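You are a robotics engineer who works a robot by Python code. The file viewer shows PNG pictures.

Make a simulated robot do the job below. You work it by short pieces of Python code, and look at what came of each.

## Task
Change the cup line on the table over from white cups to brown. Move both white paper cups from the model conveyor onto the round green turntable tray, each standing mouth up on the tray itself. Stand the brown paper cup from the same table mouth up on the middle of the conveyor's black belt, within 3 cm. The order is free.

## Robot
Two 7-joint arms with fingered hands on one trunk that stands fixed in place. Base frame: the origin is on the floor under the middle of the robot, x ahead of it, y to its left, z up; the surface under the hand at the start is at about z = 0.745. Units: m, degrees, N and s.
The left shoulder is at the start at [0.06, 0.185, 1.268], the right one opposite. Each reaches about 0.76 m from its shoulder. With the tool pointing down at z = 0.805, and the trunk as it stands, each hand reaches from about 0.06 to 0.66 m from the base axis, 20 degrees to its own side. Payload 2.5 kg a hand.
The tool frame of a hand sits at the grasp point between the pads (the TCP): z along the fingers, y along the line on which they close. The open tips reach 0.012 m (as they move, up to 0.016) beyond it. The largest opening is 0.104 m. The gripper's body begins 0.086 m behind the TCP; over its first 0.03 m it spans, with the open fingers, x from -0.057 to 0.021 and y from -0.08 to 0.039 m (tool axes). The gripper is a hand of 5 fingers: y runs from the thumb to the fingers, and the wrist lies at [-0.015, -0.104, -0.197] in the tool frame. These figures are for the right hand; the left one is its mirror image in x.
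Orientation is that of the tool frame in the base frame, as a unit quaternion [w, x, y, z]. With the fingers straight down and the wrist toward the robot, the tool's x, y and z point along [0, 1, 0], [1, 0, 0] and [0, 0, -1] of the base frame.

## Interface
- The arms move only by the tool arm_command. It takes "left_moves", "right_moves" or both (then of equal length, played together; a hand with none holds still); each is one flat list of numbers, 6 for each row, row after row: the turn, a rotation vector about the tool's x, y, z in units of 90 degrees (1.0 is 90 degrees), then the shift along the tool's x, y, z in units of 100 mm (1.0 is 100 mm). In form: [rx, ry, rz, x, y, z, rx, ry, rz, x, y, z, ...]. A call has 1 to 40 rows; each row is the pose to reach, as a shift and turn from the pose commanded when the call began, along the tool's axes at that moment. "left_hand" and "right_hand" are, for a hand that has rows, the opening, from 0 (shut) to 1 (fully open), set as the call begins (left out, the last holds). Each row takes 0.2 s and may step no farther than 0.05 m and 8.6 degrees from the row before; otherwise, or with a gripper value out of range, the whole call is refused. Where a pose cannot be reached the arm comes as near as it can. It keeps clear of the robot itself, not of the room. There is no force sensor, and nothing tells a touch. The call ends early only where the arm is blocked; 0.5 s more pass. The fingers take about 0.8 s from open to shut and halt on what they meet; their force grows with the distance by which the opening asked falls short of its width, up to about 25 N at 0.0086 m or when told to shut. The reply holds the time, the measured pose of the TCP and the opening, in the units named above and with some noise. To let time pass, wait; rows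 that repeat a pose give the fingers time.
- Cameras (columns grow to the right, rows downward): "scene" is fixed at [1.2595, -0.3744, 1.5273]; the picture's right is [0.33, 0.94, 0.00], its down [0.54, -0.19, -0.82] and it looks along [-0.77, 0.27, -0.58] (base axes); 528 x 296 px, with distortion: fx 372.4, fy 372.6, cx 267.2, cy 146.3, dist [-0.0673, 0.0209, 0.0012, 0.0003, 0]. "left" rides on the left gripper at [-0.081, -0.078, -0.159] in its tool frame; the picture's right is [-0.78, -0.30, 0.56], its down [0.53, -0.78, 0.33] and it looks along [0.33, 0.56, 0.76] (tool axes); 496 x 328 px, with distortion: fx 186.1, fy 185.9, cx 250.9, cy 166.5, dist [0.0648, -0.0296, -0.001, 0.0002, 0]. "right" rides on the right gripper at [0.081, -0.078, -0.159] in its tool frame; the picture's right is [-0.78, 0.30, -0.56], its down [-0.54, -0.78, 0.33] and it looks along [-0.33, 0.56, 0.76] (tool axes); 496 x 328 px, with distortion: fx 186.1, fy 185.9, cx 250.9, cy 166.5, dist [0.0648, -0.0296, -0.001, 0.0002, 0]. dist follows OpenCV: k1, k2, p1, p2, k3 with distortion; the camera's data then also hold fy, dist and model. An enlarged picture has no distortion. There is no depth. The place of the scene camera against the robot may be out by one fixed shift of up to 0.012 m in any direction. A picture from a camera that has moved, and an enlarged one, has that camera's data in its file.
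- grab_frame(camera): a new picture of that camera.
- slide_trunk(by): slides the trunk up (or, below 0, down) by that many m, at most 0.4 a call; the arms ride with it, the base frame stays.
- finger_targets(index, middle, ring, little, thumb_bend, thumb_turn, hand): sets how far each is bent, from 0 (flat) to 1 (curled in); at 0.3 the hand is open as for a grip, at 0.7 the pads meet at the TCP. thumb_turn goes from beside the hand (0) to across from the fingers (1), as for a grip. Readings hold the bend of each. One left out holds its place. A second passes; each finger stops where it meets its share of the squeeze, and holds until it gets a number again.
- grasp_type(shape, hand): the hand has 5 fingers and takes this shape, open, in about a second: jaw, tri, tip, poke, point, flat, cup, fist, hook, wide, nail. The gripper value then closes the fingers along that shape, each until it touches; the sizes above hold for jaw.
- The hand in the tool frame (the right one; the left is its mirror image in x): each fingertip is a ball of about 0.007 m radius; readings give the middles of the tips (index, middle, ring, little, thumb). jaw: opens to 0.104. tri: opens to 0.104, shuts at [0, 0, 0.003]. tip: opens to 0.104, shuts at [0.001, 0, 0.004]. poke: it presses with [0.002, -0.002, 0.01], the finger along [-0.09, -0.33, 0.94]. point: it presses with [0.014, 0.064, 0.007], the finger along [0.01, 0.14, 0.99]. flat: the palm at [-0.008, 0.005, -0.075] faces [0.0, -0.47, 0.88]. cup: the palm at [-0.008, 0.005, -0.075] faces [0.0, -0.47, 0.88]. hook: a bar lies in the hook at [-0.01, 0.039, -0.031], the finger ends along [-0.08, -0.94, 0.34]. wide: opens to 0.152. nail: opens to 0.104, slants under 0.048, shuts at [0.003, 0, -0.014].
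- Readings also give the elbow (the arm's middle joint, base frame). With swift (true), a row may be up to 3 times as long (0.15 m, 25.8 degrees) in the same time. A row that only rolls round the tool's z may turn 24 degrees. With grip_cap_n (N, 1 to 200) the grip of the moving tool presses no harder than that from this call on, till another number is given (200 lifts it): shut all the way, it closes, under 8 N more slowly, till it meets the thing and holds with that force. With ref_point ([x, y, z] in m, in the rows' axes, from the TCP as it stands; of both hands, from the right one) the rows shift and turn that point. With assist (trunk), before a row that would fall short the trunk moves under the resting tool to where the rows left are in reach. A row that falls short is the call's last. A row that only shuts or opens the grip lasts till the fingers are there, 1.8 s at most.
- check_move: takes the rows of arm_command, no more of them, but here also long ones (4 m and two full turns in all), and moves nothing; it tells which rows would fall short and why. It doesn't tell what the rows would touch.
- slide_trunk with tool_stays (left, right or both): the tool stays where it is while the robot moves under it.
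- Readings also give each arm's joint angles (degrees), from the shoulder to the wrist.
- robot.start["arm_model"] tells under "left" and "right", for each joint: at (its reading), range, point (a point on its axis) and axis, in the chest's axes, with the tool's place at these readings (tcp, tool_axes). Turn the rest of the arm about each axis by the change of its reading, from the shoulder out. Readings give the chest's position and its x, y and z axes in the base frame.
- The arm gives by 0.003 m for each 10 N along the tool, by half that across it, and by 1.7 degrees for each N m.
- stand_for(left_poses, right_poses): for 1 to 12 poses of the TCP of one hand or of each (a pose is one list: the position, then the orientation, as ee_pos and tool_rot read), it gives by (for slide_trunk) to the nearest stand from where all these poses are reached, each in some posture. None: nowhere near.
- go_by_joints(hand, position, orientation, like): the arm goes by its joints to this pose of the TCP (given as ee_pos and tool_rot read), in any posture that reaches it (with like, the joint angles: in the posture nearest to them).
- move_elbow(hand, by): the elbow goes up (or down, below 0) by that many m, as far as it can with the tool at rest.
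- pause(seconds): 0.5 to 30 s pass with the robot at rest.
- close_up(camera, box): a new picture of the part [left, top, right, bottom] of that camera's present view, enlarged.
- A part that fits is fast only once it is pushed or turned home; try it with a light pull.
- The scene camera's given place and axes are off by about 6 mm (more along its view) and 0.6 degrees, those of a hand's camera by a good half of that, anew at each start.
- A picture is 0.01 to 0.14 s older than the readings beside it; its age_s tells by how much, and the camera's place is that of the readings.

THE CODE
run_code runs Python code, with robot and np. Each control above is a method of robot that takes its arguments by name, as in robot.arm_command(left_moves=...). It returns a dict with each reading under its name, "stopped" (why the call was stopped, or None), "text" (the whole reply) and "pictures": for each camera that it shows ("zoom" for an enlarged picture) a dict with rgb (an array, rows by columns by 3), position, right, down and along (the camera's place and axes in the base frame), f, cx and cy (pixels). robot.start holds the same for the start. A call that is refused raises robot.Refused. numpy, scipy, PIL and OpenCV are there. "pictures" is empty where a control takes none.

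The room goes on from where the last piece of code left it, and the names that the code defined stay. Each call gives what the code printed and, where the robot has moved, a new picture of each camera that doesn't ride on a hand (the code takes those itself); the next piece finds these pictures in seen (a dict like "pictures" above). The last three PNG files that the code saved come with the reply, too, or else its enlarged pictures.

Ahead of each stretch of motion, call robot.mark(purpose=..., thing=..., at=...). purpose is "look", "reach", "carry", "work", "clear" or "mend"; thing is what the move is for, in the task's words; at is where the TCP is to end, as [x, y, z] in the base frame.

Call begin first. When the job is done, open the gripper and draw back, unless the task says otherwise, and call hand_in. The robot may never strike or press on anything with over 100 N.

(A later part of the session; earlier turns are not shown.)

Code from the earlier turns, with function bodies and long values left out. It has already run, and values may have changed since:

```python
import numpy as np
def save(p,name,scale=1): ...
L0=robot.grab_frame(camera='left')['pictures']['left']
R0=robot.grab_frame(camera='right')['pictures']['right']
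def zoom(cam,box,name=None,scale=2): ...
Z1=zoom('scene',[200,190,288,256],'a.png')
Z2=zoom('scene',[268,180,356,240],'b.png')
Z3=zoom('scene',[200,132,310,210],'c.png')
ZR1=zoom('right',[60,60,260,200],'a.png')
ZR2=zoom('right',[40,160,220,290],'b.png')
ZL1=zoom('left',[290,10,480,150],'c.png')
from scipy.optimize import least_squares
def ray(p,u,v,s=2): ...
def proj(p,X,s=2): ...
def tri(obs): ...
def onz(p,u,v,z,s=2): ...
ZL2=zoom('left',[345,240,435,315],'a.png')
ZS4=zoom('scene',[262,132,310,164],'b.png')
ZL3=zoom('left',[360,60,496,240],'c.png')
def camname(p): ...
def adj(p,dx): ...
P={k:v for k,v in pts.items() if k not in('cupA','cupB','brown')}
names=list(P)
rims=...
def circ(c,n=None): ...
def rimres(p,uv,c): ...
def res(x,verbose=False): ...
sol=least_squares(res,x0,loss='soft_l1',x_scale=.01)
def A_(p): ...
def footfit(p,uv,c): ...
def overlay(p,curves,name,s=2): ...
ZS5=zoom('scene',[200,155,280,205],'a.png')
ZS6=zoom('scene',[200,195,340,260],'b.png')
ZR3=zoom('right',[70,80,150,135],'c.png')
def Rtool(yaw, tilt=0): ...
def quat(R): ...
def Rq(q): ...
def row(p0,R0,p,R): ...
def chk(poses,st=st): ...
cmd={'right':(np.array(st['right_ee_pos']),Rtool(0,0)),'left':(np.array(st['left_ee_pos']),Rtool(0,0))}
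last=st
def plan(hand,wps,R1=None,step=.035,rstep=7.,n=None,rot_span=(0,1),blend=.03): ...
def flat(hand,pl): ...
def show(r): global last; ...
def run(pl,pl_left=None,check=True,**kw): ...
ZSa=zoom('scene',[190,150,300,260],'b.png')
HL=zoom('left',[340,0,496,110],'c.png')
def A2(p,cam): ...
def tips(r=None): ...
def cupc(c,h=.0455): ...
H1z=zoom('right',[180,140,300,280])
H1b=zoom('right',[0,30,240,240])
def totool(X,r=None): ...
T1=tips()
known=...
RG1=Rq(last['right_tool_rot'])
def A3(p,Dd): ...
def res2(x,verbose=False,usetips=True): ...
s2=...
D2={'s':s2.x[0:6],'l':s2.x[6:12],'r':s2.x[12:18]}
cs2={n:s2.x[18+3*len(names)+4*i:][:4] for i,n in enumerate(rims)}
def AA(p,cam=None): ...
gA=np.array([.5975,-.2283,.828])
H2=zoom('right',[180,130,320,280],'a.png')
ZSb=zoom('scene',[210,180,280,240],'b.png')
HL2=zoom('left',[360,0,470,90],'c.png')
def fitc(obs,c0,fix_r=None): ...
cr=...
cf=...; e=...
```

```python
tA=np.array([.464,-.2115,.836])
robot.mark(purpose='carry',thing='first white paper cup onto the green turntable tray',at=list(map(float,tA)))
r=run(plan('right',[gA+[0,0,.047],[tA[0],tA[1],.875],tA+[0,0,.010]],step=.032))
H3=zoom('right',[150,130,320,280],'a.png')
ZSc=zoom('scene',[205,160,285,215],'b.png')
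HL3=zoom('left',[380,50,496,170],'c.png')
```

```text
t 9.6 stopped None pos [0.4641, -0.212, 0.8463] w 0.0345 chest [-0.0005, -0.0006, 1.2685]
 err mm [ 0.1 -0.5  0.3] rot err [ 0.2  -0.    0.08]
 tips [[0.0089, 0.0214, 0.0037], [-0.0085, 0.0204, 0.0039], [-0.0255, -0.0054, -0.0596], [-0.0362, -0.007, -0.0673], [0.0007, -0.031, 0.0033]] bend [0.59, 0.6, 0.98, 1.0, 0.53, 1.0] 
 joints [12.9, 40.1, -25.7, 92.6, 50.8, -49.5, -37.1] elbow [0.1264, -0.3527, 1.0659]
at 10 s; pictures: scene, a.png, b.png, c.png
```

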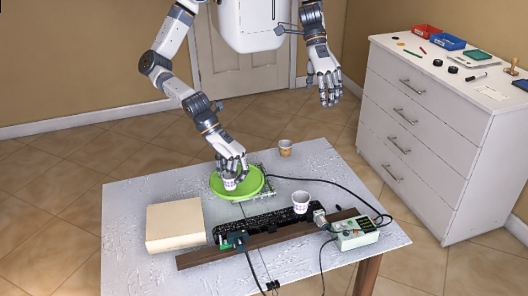

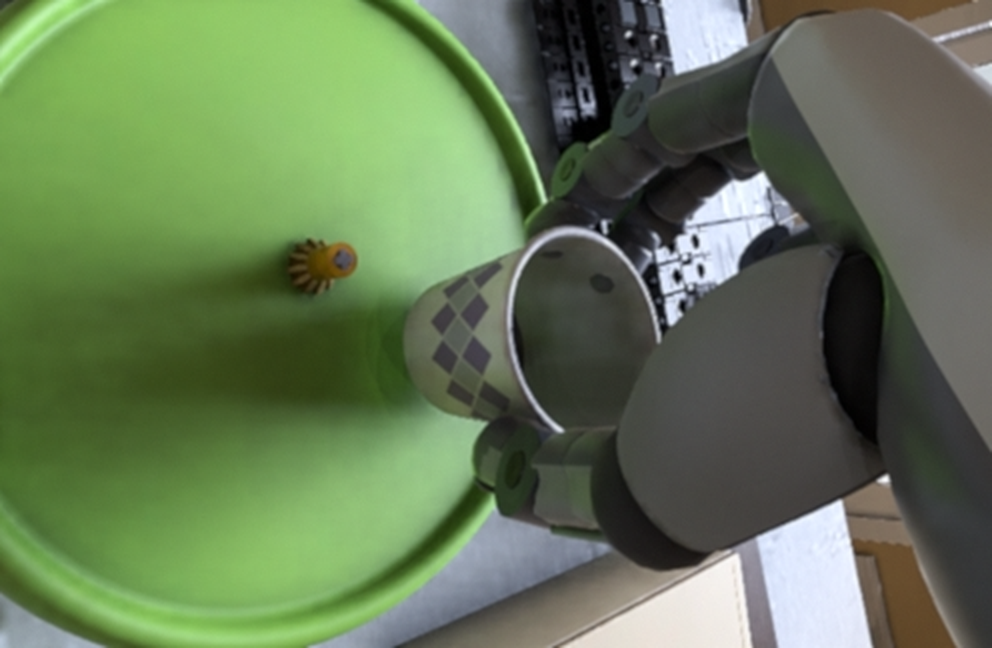

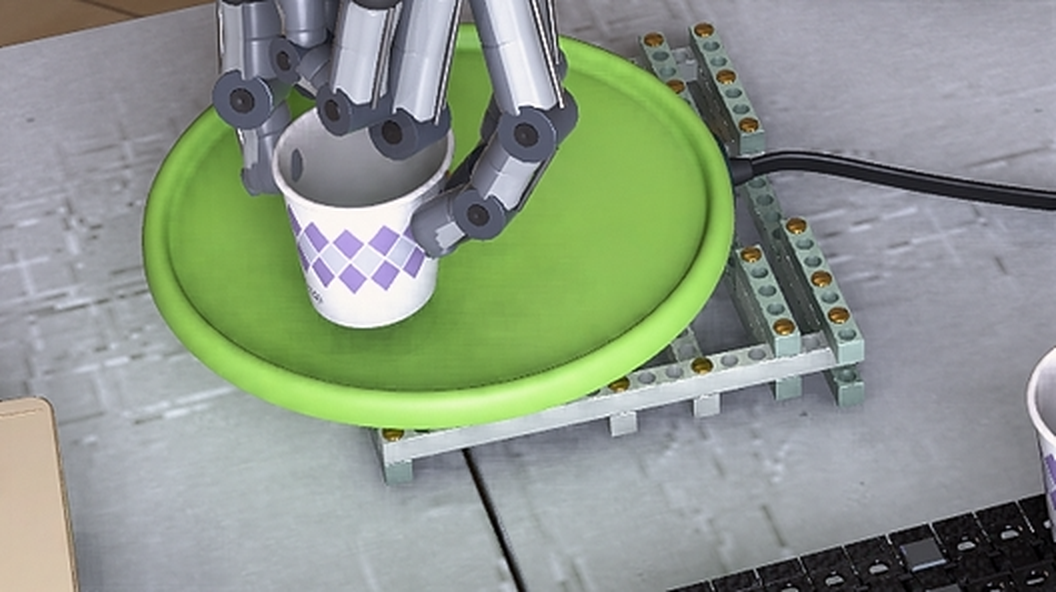

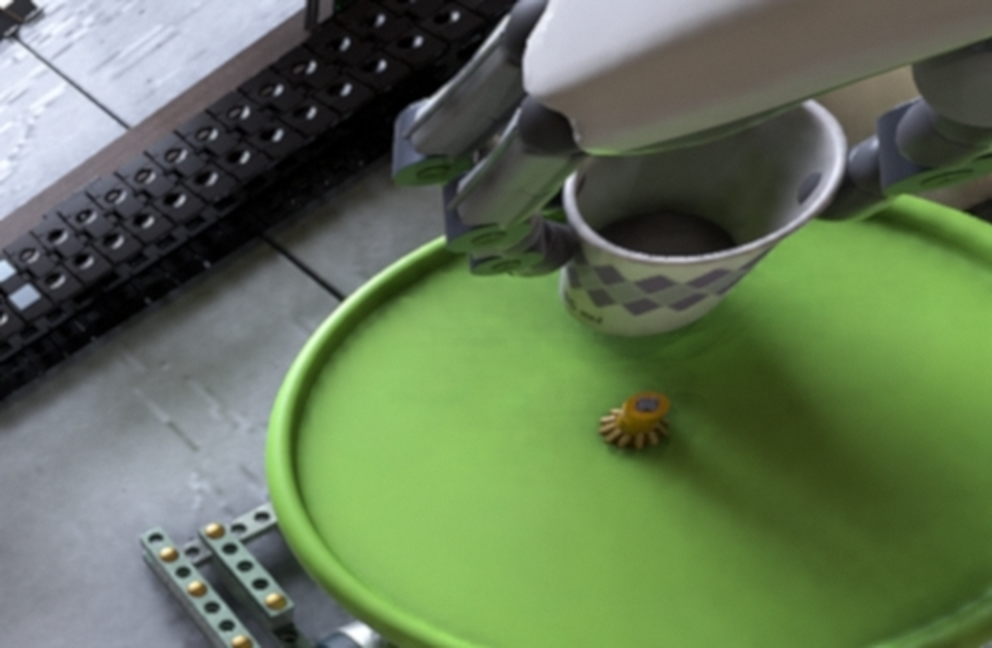

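```python
AA(H3,'r');AA(ZSc,'s');AA(HL3,'l')
cr,e=fitc([(AA(H3),[(507,325),(575,226),(661,340),(528,245),(635,265),(530,400)]),(AA(ZSc),[(272,155),(360,214),(300,200),(430,190),(453,145)]),(AA(HL3),[(563,195),(847,150),(680,265),(600,250),(790,232)])],[.461,-.216,.857],.0256);print('rim',cr,e,totool(cr))
cf,e=fitc([(AA(H3),[(404,345),(418,298),(430,402)]),(AA(ZSc),[(365,328),(322,315),(420,308)]),(AA(HL3),[(635,337),(580,322),(690,324)])],[.461,-.216,.812],.018);print('foot',cf,e,totool(cf))
print('axis tilt',np.degrees(np.arctan2((cr-cf)[:2],(cr-cf)[2])))
print('gear',fitc([(AA(H3),[(288,268),(312,238),(315,296),(296,247),(297,288)]),(AA(HL3),[(598,428),(632,451),(671,430),(610,445)]),(AA(ZS5),[(461,292),(517,290),(489,309),(470,304),(508,303)])],[.429,-.189,.803,.008]))
```

```text
rim [ 0.4611 -0.2148  0.8577] [-0.2 -1.7  0.1  0.5 -2.1 -1.9 -2.1  0.  -1.1 -0.6 -1.9 -1.8 -2.5  0.6
  0.  -1.3] [-0.0023 -0.004  -0.0112]
foot [ 0.4614 -0.2154  0.8125] [ 0.3  0.2 -0.8  0.5  0.1 -0.7  0.6 -0.5 -0.2] [ 0.0079 -0.0044  0.0328]
axis tilt [-0.4105  0.8076]
gear (array([ 0.4285, -0.1891,  0.8031,  0.007 ]), array([ 0.1, -0.4,  0.4, -0.4,  0.3, -0.1,  0.1,  0.2, -0.3, -0.4,  0.6,
        0.1, -0.6,  0.4]))
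at 10 s; pictures: none, as the robot has not moved
```

```python
r=run(plan('right',[[tA[0],tA[1],.835]],n=3))
H4=zoom('right',[150,130,320,280],'c.png')
robot.mark(purpose='clear',thing='first white paper cup on the tray',at=[tA[0],tA[1],.89])
r=run([cmd['right']],check=False,right_hand=.75)
H5=zoom('right',[150,130,320,280],'a.png')
ZSd=zoom('scene',[205,160,285,215],'b.png')
```

```text
t 10.7 stopped None pos [0.4632, -0.21, 0.8339] w 0.0341 chest [-0.0005, -0.0006, 1.2685]
 err mm [-0.8  1.5 -1.1] rot err [ 0.2  -0.    0.08]
 tips [[0.0092, 0.0195, 0.0038], [-0.0097, 0.0191, 0.004], [-0.0255, -0.0054, -0.0596], [-0.0362, -0.007, -0.0673], [0.0014, -0.0304, 0.0027]] bend [0.6, 0.6, 0.98, 1.0, 0.54, 1.0] 
 joints [12.6, 39.2, -26.3, 90.7, 50.7, -47.9, -38.3] elbow [0.1244, -0.3456, 1.065]
t 12.2 stopped None pos [0.4631, -0.2103, 0.8339] w 0.0804 chest [-0.0005, -0.0006, 1.2685]
 err mm [-0.9  1.2 -1.1] rot err [ 0.2  -0.    0.08]
 tips [[0.0087, 0.0457, 0.0047], [-0.0085, 0.0457, 0.0038], [-0.0256, -0.0063, -0.0559], [-0.0364, -0.0079, -0.0623], [-0.0003, -0.0467, 0.0035]] bend [0.4, 0.4, 0.96, 0.97, 0.38, 0.99] 
 joints [12.6, 39.2, -26.3, 90.7, 50.7, -47.9, -38.2] elbow [0.1244, -0.3456, 1.065]
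at 12 s; pictures: scene, c.png, a.png, b.png
```

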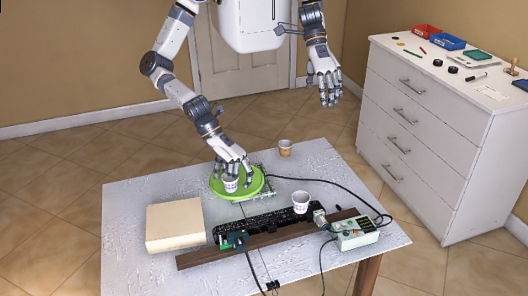

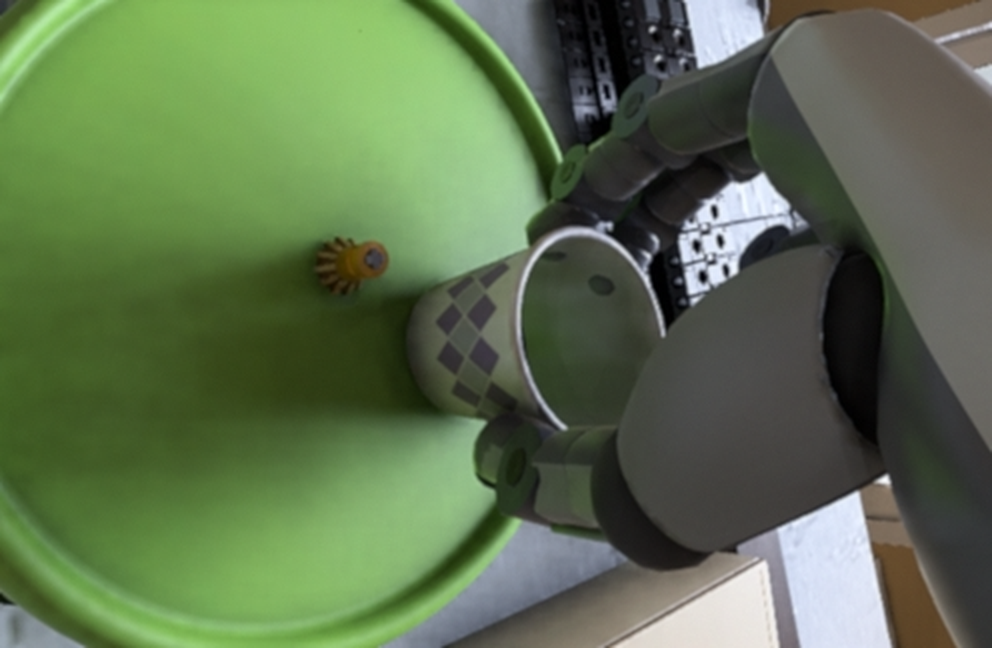

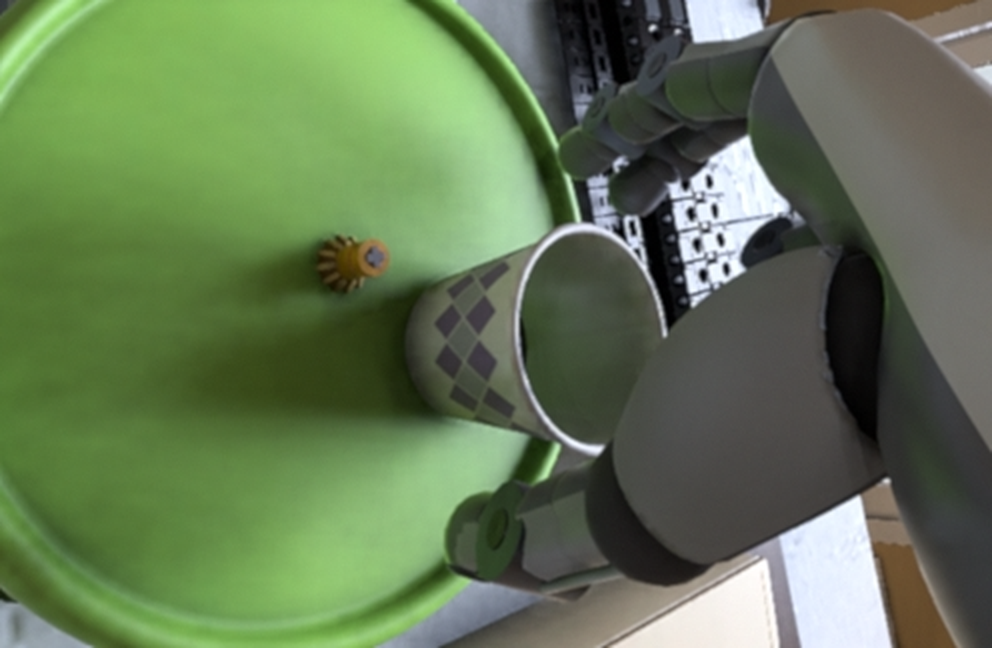

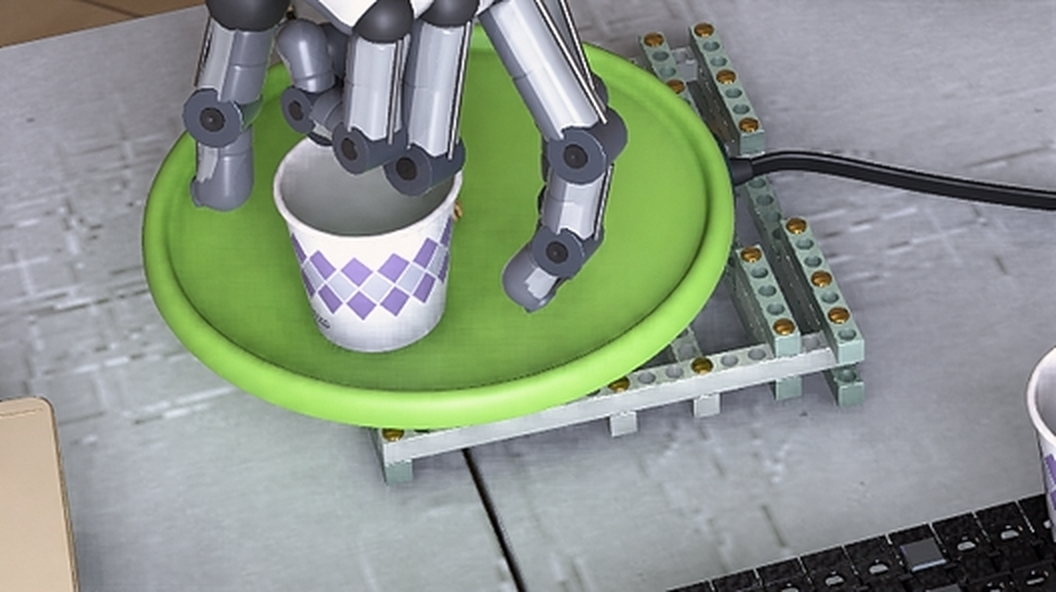

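```python
gB=np.array([.600,-.0535,.8275])
robot.mark(purpose='reach',thing='second white paper cup on the conveyor',at=list(map(float,gB)))
r=run(plan('right',[[tA[0],tA[1],.90],[gB[0],gB[1],.90],gB+[0,0,.04]],step=.04))
H6=zoom('right',[150,130,320,280])
ZSe=zoom('scene',[265,170,345,225])
AA(H6,'r');AA(ZSe,'s')
overlay(AA(H6),cupc(cs2['B'],.045)+[tips()],'a.png')
overlay(AA(ZSe),cupc(cs2['B'],.045)+[tips()],'b.png')
```

```text
t 14.7 stopped None pos [0.5988, -0.0545, 0.8673] w 0.0808 chest [-0.0005, -0.0006, 1.2685]
 err mm [-1.2 -1.  -0.2] rot err [-0.16  0.01  0.05]
 tips [[0.0087, 0.0457, 0.0047], [-0.0085, 0.0457, 0.0038], [-0.0244, -0.0072, -0.0562], [-0.0364, -0.0079, -0.0623], [-0.0003, -0.0467, 0.0035]] bend [0.4, 0.4, 0.95, 0.96, 0.38, 0.99] 
 joints [45.7, 6.7, -37.9, 50.1, 37.9, -48.6, -34.7] elbow [0.2637, -0.2037, 1.0911]
at 15 s; pictures: scene, a.png, b.png
```

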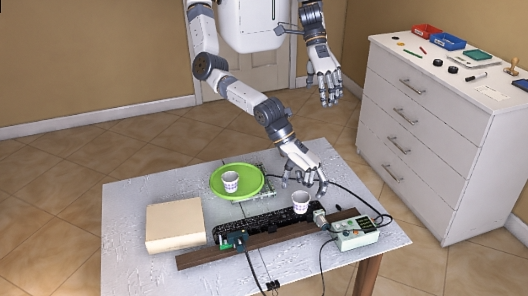

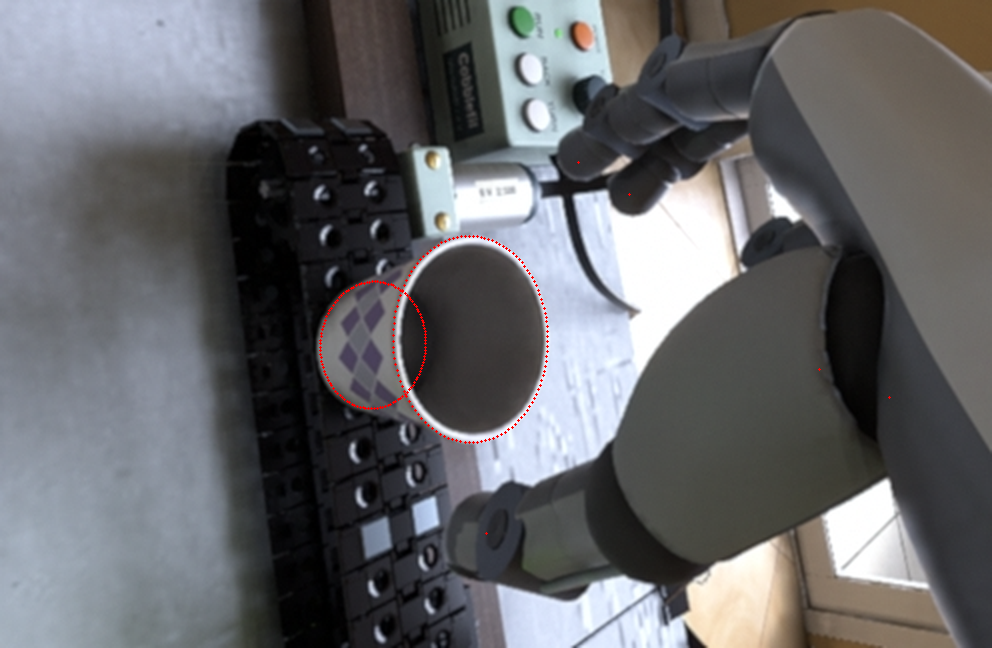

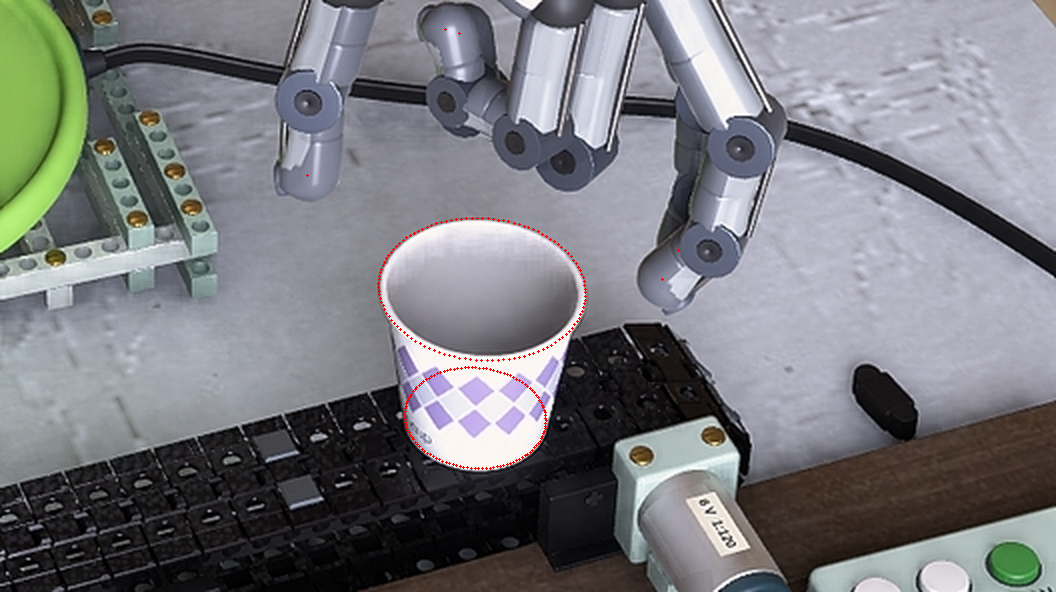

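```python
gB=np.array([.600,-.0525,.8275])
r=run(plan('right',[gB],n=4))
r=run([cmd['right']],check=False,right_hand=0,grip_cap_n=3)
H7=zoom('right',[150,130,320,280],'a.png')
ZSf=zoom('scene',[265,170,345,225],'b.png')
```

```text
t 15.9 stopped None pos [0.598, -0.0519, 0.8258] w 0.0808 chest [-0.0005, -0.0005, 1.2685]
 err mm [-2.   0.6 -1.7] rot err [ 0.05 -0.07  0.07]
 tips [[0.0087, 0.0457, 0.0047], [-0.0085, 0.0457, 0.0038], [-0.0244, -0.0072, -0.0562], [-0.0364, -0.0079, -0.0623], [-0.0003, -0.0467, 0.0035]] bend [0.4, 0.4, 0.95, 0.96, 0.38, 0.99] 
 joints [46.5, 2.7, -37.6, 37.3, 40.8, -39.8, -41.6] elbow [0.2648, -0.185, 1.0955]
t 18.0 stopped None pos [0.5979, -0.0523, 0.8257] w 0.0363 chest [-0.0005, -0.0006, 1.2685]
 err mm [-2.1  0.2 -1.8] rot err [ 0.05 -0.07  0.07]
 tips [[0.009, 0.0183, 0.004], [-0.0086, 0.0192, 0.0039], [-0.0244, -0.0072, -0.0562], [-0.0368, -0.0084, -0.062], [0.0003, -0.0361, 0.0033]] bend [0.61, 0.61, 0.95, 0.96, 0.54, 1.0] 
 joints [46.4, 2.8, -37.7, 37.4, 40.7, -39.9, -41.5] elbow [0.2648, -0.185, 1.0955]
at 18 s; pictures: scene, a.png, b.png
```

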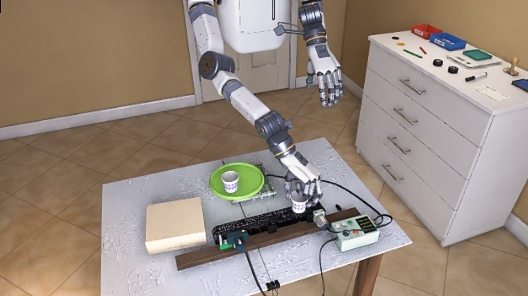

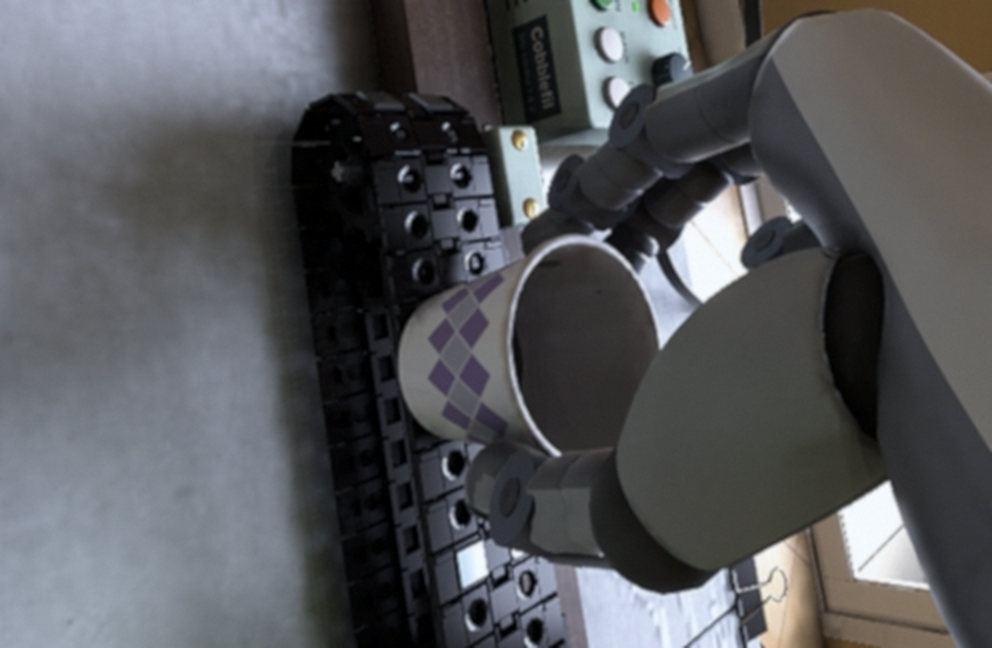

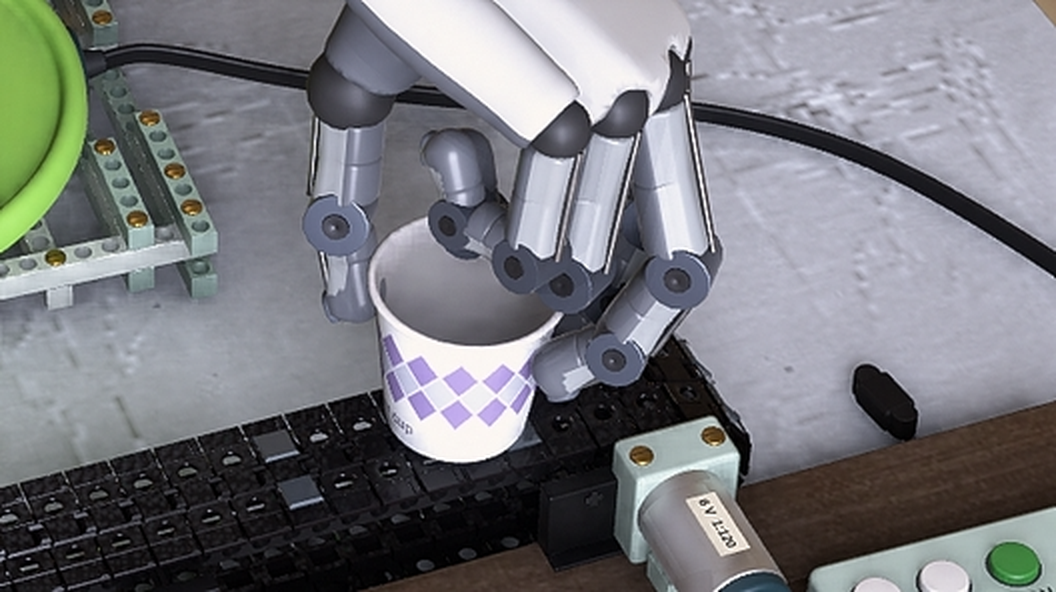

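```python
tB=np.array([.402,-.155,.834])
robot.mark(purpose='carry',thing='second white paper cup onto the green turntable tray',at=list(map(float,tB)))
r=run(plan('right',[gB+[0,0,.052],[tB[0],tB[1],.88],tB+[0,0,.010]],step=.036))
H8=zoom('right',[150,130,320,280],'a.png')
ZSg=zoom('scene',[205,150,285,205],'b.png')
HL8=zoom('left',[380,80,496,200],'c.png')
```

```text
t 20.8 stopped None pos [0.4027, -0.1544, 0.8442] w 0.0334 chest [-0.0005, -0.0006, 1.2685]
 err mm [0.7 0.6 0.2] rot err [ 0.05 -0.07  0.07]
 tips [[0.0084, 0.0191, 0.0034], [-0.0093, 0.0176, 0.0041], [-0.0243, -0.0067, -0.06], [-0.036, -0.0066, -0.0659], [0.0011, -0.0325, 0.0023]] bend [0.61, 0.62, 0.98, 0.99, 0.54, 1.0] 
 joints [3.0, 40.1, -29.7, 109.2, 33.6, -50.5, -19.2] elbow [0.0887, -0.3491, 1.0578]
at 21 s; pictures: scene, a.png, b.png, c.png
```

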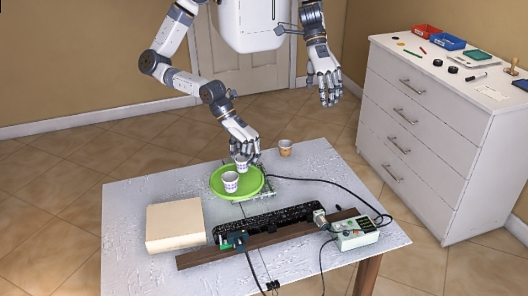

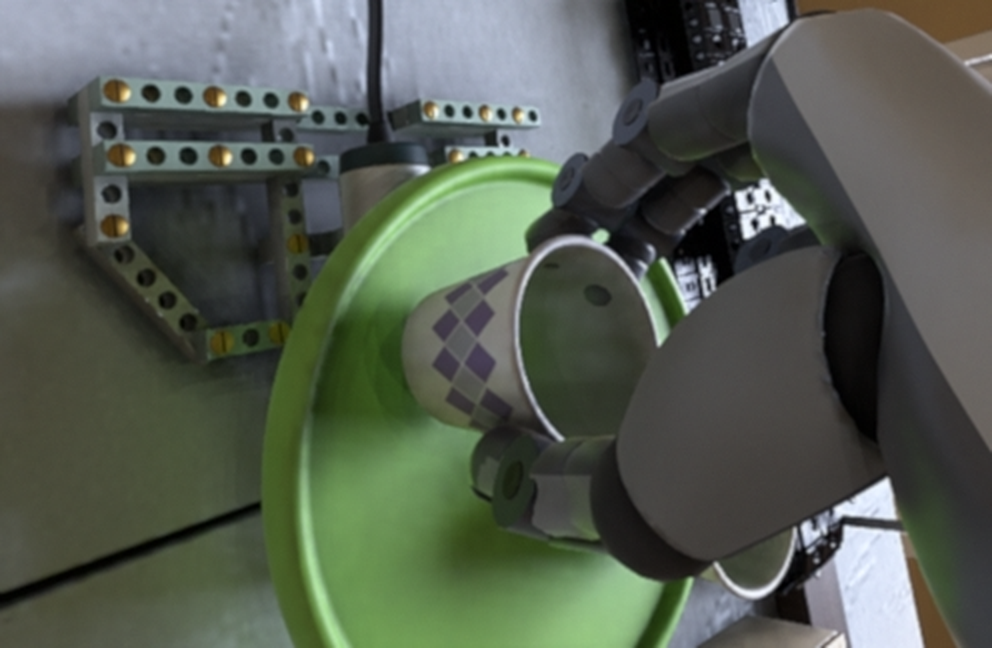

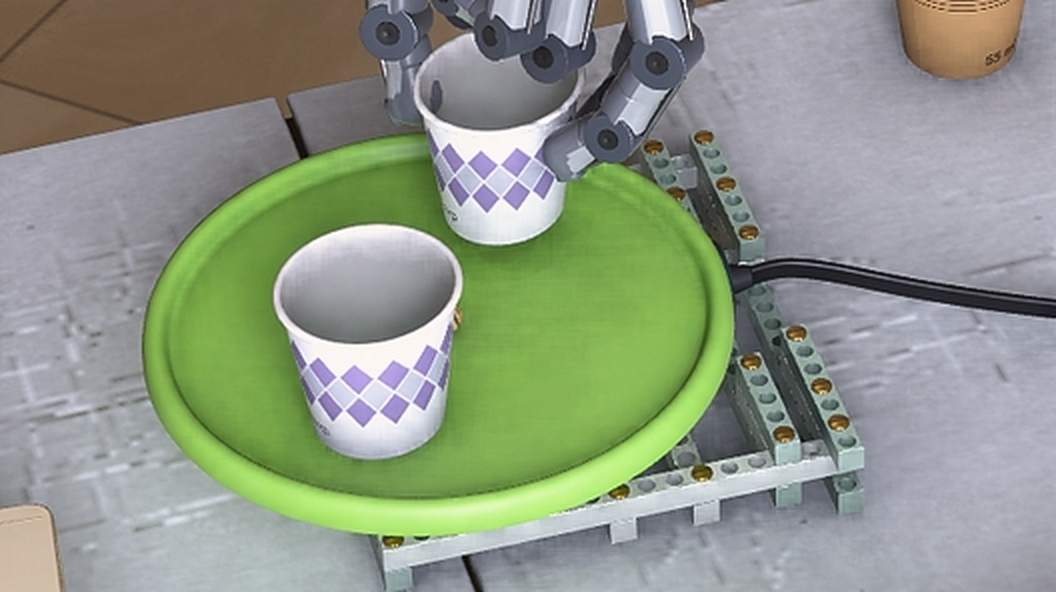

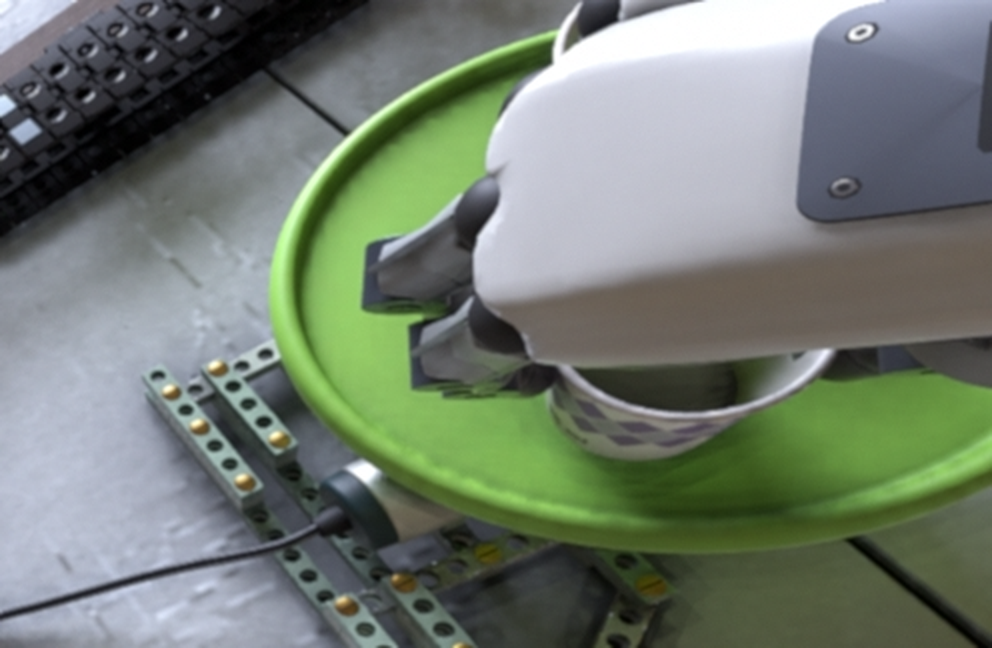

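```python
AA(H8,'r');AA(ZSg,'s');AA(HL8,'l')
cf,e=fitc([(AA(H8),[(402,352),(416,305),(428,412)]),(AA(ZSg),[(500,245),(455,232),(550,228)]),(AA(HL8),[(635,461),(575,440),(680,452)])],[.397,-.162,.812],.018);print('foot',cf,e,totool(cf))
dz=float(np.clip(cf[2]-.8025,.007,.012))
r=run(plan('right',[cmd['right'][0]-[0,0,dz]],n=3))
robot.mark(purpose='clear',thing='second white paper cup on the tray',at=[tB[0],tB[1],.89])
r=run([cmd['right']],check=False,right_hand=.75)
H9=zoom('right',[150,130,320,280],'a.png')
ZSh=zoom('scene',[205,150,285,205],'b.png')
```

```text
foot [ 0.3976 -0.1594  0.8123] [-0.1  0.8 -1.7  0.6  0.8 -1.   1.1 -1.   0.3] [ 0.0084 -0.0072  0.0308]
t 21.9 stopped None pos [0.401, -0.1542, 0.8331] w 0.0328 chest [-0.0005, -0.0006, 1.2685]
 err mm [-1.   0.8 -1.1] rot err [-0.06 -0.03  0.06]
 tips [[0.0084, 0.0191, 0.0034], [-0.0093, 0.0176, 0.0041], [-0.0243, -0.0067, -0.06], [-0.036, -0.0066, -0.0659], [0.0011, -0.0325, 0.0023]] bend [0.61, 0.62, 0.98, 0.99, 0.54, 1.0] 
 joints [2.9, 39.2, -30.4, 107.3, 33.1, -48.9, -19.9] elbow [0.0879, -0.349, 1.054]
t 23.2 stopped None pos [0.4009, -0.1542, 0.8331] w 0.0788 chest [-0.0005, -0.0006, 1.2685]
 err mm [-1.1  0.8 -1.1] rot err [ 0.05 -0.07  0.07]
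 tips [[0.0079, 0.0451, 0.0045], [-0.0098, 0.0465, 0.004], [-0.0254, -0.0073, -0.0557], [-0.0374, -0.0079, -0.0621], [0.0003, -0.0475, 0.0031]] bend [0.4, 0.4, 0.95, 0.96, 0.39, 0.99] 
 joints [2.8, 39.3, -30.3, 107.3, 33.0, -48.9, -19.9] elbow [0.0879, -0.349, 1.054]
at 23 s; pictures: scene, a.png, b.png
```

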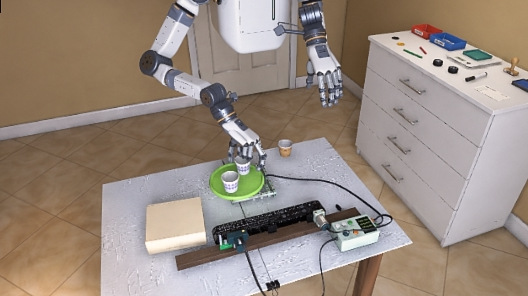

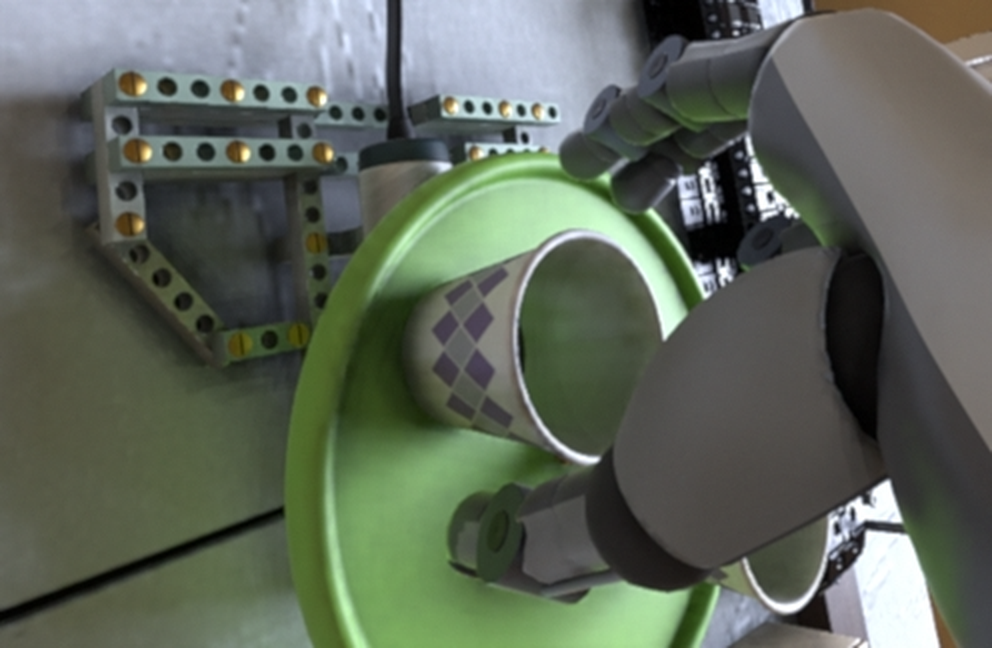

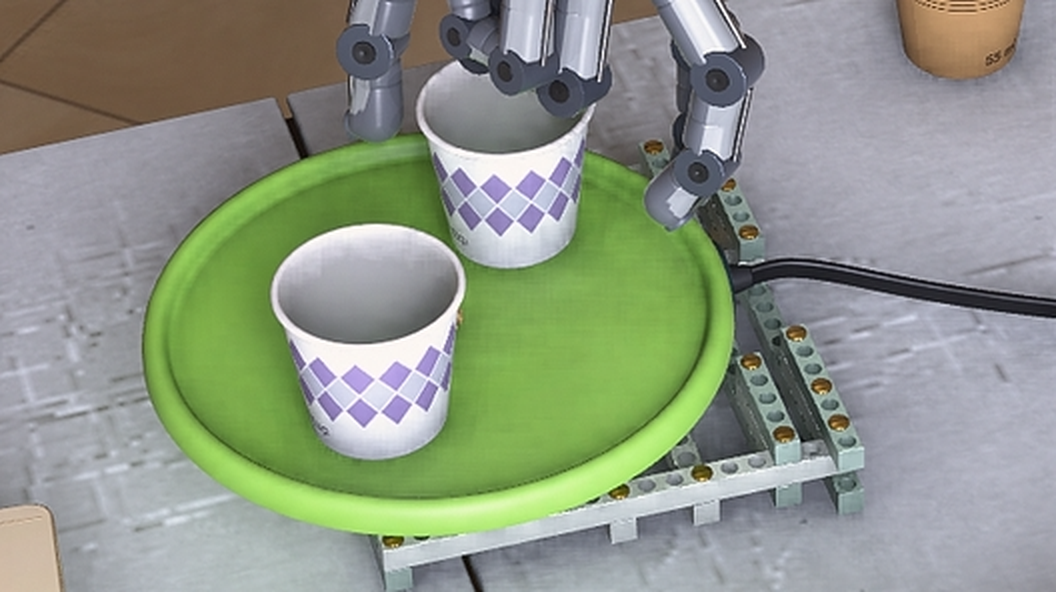

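```python
gC=np.array([.2908+.004,.0219+.004,.7795])
robot.mark(purpose='reach',thing='brown paper cup on the table',at=list(map(float,gC)))
p=cmd['right'][0]
r=run(plan('right',[[p[0],p[1],.895],[gC[0],gC[1],.858],gC+[0,0,.04]],step=.04))
H10=zoom('right',[150,130,320,280])
ZSi=zoom('scene',[250,115,330,170])
AA(H10,'r');AA(ZSi,'s')
overlay(AA(H10),cupc(cs2['C'],.045)+[tips()],'a.png')
overlay(AA(ZSi),cupc(cs2['C'],.045)+[tips()],'b.png')
```

```text
t 25.8 stopped None pos [0.2914, 0.0259, 0.8193] w 0.0794 chest [-0.0005, -0.0006, 1.2685]
 err mm [-3.4  0.  -0.2] rot err [-0.06 -0.03  0.06]
 tips [[0.0079, 0.0451, 0.0045], [-0.0098, 0.0465, 0.004], [-0.0254, -0.0073, -0.0557], [-0.0359, -0.0082, -0.0624], [0.0003, -0.0475, 0.0031]] bend [0.4, 0.4, 0.95, 0.96, 0.39, 0.99] 
 joints [-6.9, 14.7, -50.9, 112.4, -11.2, -60.1, 1.2] elbow [0.0416, -0.2383, 1.0023]
at 26 s; pictures: scene, a.png, b.png
```

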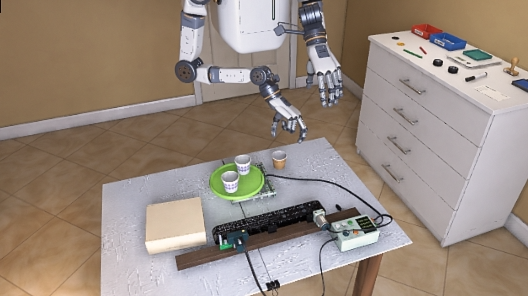

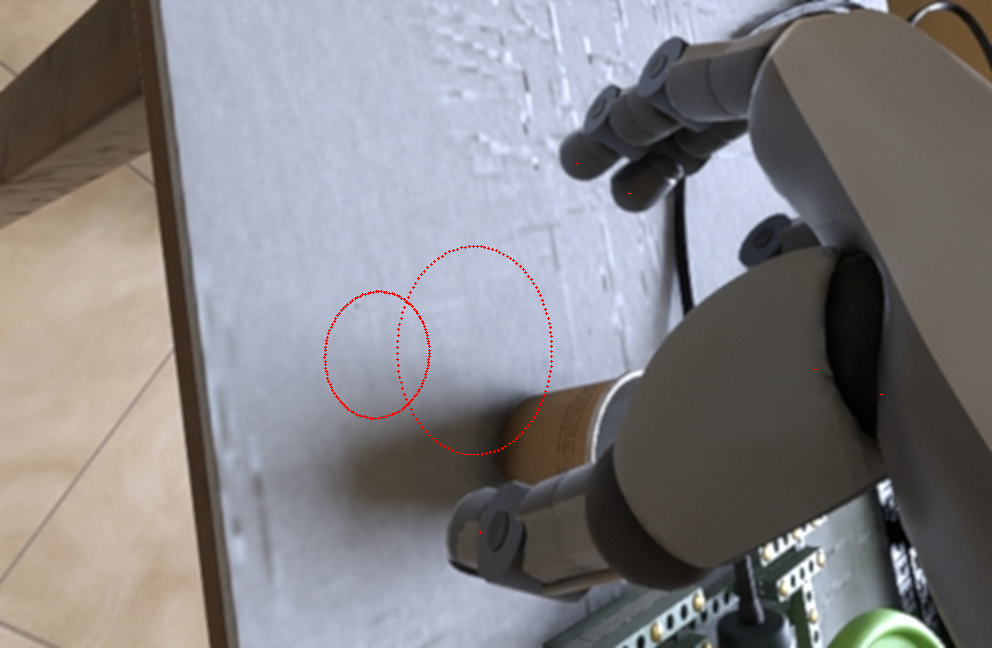

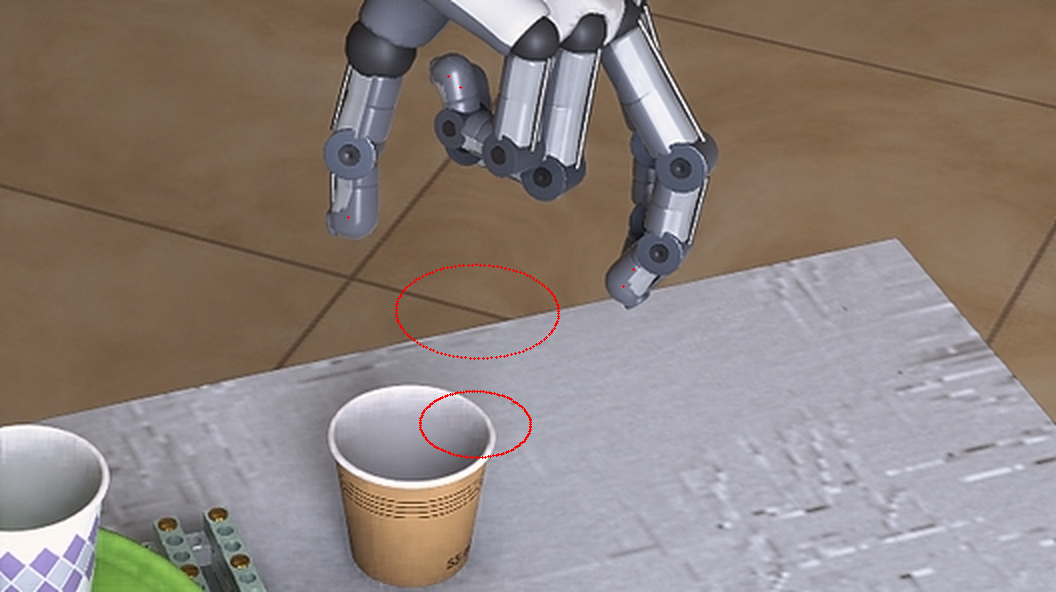

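```python
ZSj=zoom('scene',[255,142,303,174],'a.png');AA(ZSj,'s')
HL10=zoom('left',[340,190,460,300],'b.png');AA(HL10,'l')
ZSk=zoom('scene',[130,120,410,296],'c.png');AA(ZSk,'s')
cr,e=fitc([(AA(ZSi),[(328,435),(496,437),(412,385),(412,487),(352,400),(472,400),(352,472),(472,473)]),(AA(H10),[(590,440),(600,400),(640,370)])],[.35,0,.792],.0258);print('rim',cr,e)
cf,e=fitc([(AA(ZSi),[(412,585),(370,575),(455,574),(353,555)]),(AA(H10),[(502,450),(510,415),(525,399)])],[.35,0,.747],.0183);print('foot',cf,e)
```

```text
rim [ 0.3474 -0.022   0.7928] [-0.4  0.1  0.2  0.  -0.1  0.4 -0.1  0.5  0.   0.2 -1.4]
foot [ 0.3473 -0.0219  0.7487] [-0.2 -0.   0.3 -0.1  0.1  0.2 -0.5]
at 26 s; pictures: a.png, b.png, c.png
```

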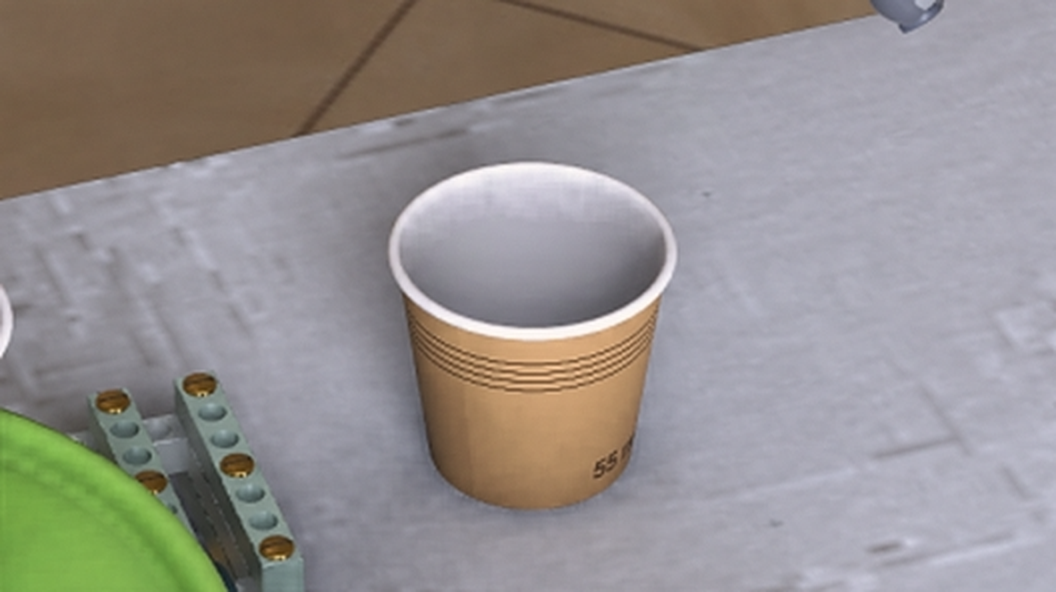

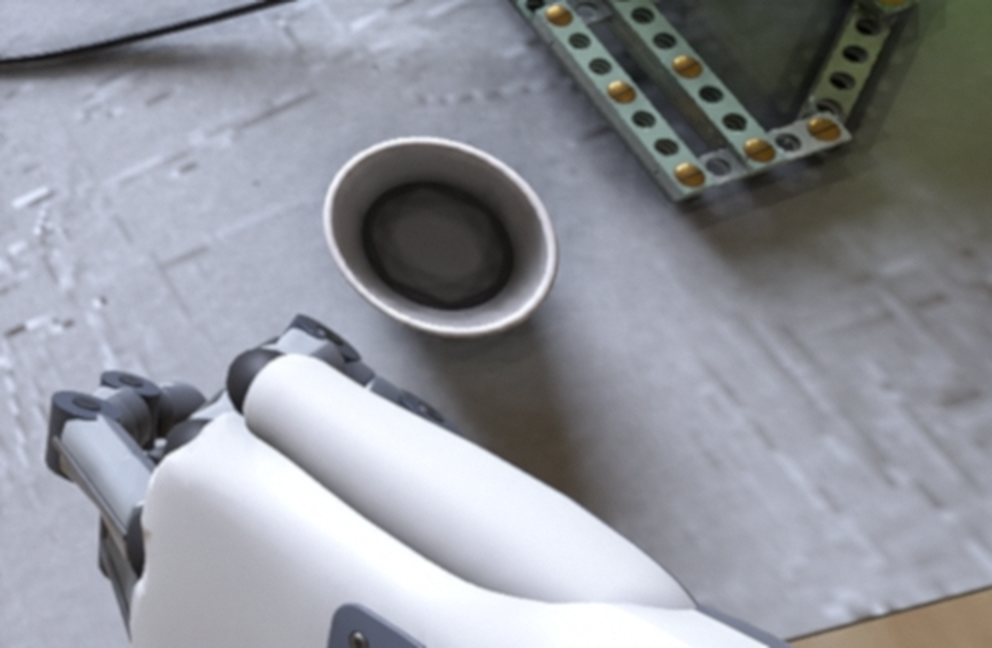

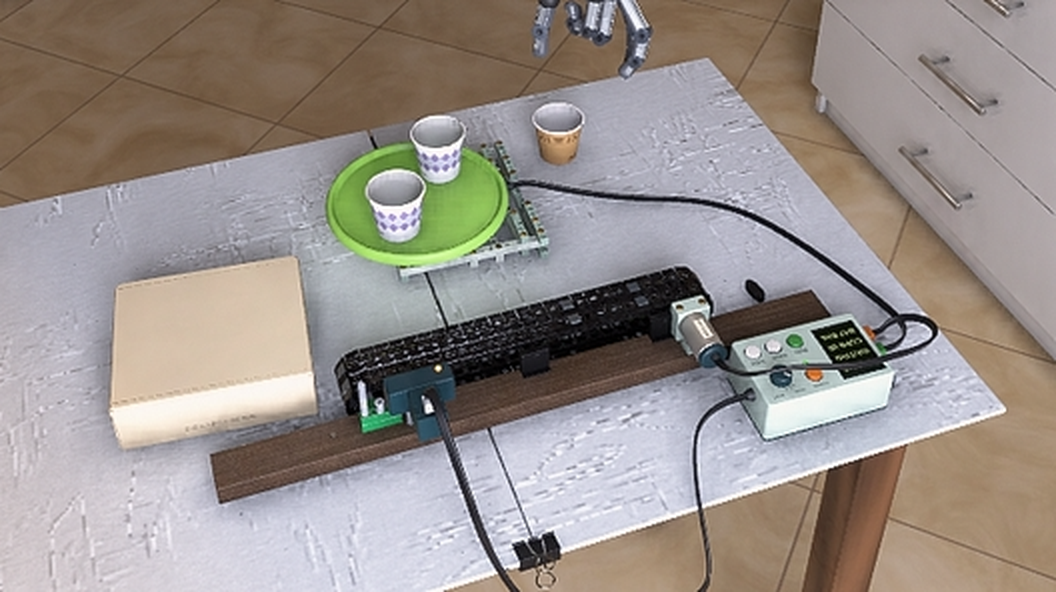

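```python
cC,e=fitc([(AA(ZSj),[(388,250),(678,252),(528,161),(535,340),(430,188),(632,188),(432,314),(637,314)]),(AA(HL10),[(322,215),(560,258),(420,136),(462,338),(350,160),(520,185),(370,305),(535,310)])],[.347,-.022,.792,.0258]);print('rim',cC,e)
gC=np.array([cC[0]+.005,cC[1]+.003,.781])
robot.mark(purpose='reach',thing='brown paper cup on the table, at its new place',at=list(map(float,gC)))
r=run(plan('right',[[gC[0],gC[1],.822],gC],step=.028,blend=.025))
H11=zoom('right',[150,130,320,280]);AA(H11,'r')
ZSl=zoom('scene',[245,125,315,180]);AA(ZSl,'s')
overlay(AA(H11),cupc(cC,.045)+[tips()],'a.png')
overlay(AA(ZSl),cupc(cC,.045)+[tips()],'b.png')
```

```text
rim [ 0.346  -0.0212  0.7914  0.0259] [-0.1 -0.2  0.8  0.4  0.1 -0.2  0.1  0.2 -0.1  0.5  0.4 -0.1 -0.1 -1.2
 -0.3 -0.2]
t 27.4 stopped None pos [0.349, -0.0174, 0.7809] w 0.0794 chest [-0.0005, -0.0006, 1.2685]
 err mm [-2.   0.8 -0.1] rot err [-0.06 -0.03  0.06]
 tips [[0.0079, 0.0451, 0.0045], [-0.0098, 0.0465, 0.004], [-0.0254, -0.0073, -0.0557], [-0.0359, -0.0082, -0.0624], [0.0003, -0.0475, 0.0031]] bend [0.4, 0.4, 0.95, 0.96, 0.39, 0.99] 
 joints [0.5, 19.3, -45.9, 100.7, 1.5, -49.4, -3.2] elbow [0.0777, -0.2614, 1.01]
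at 27 s; pictures: scene, a.png, b.png
```

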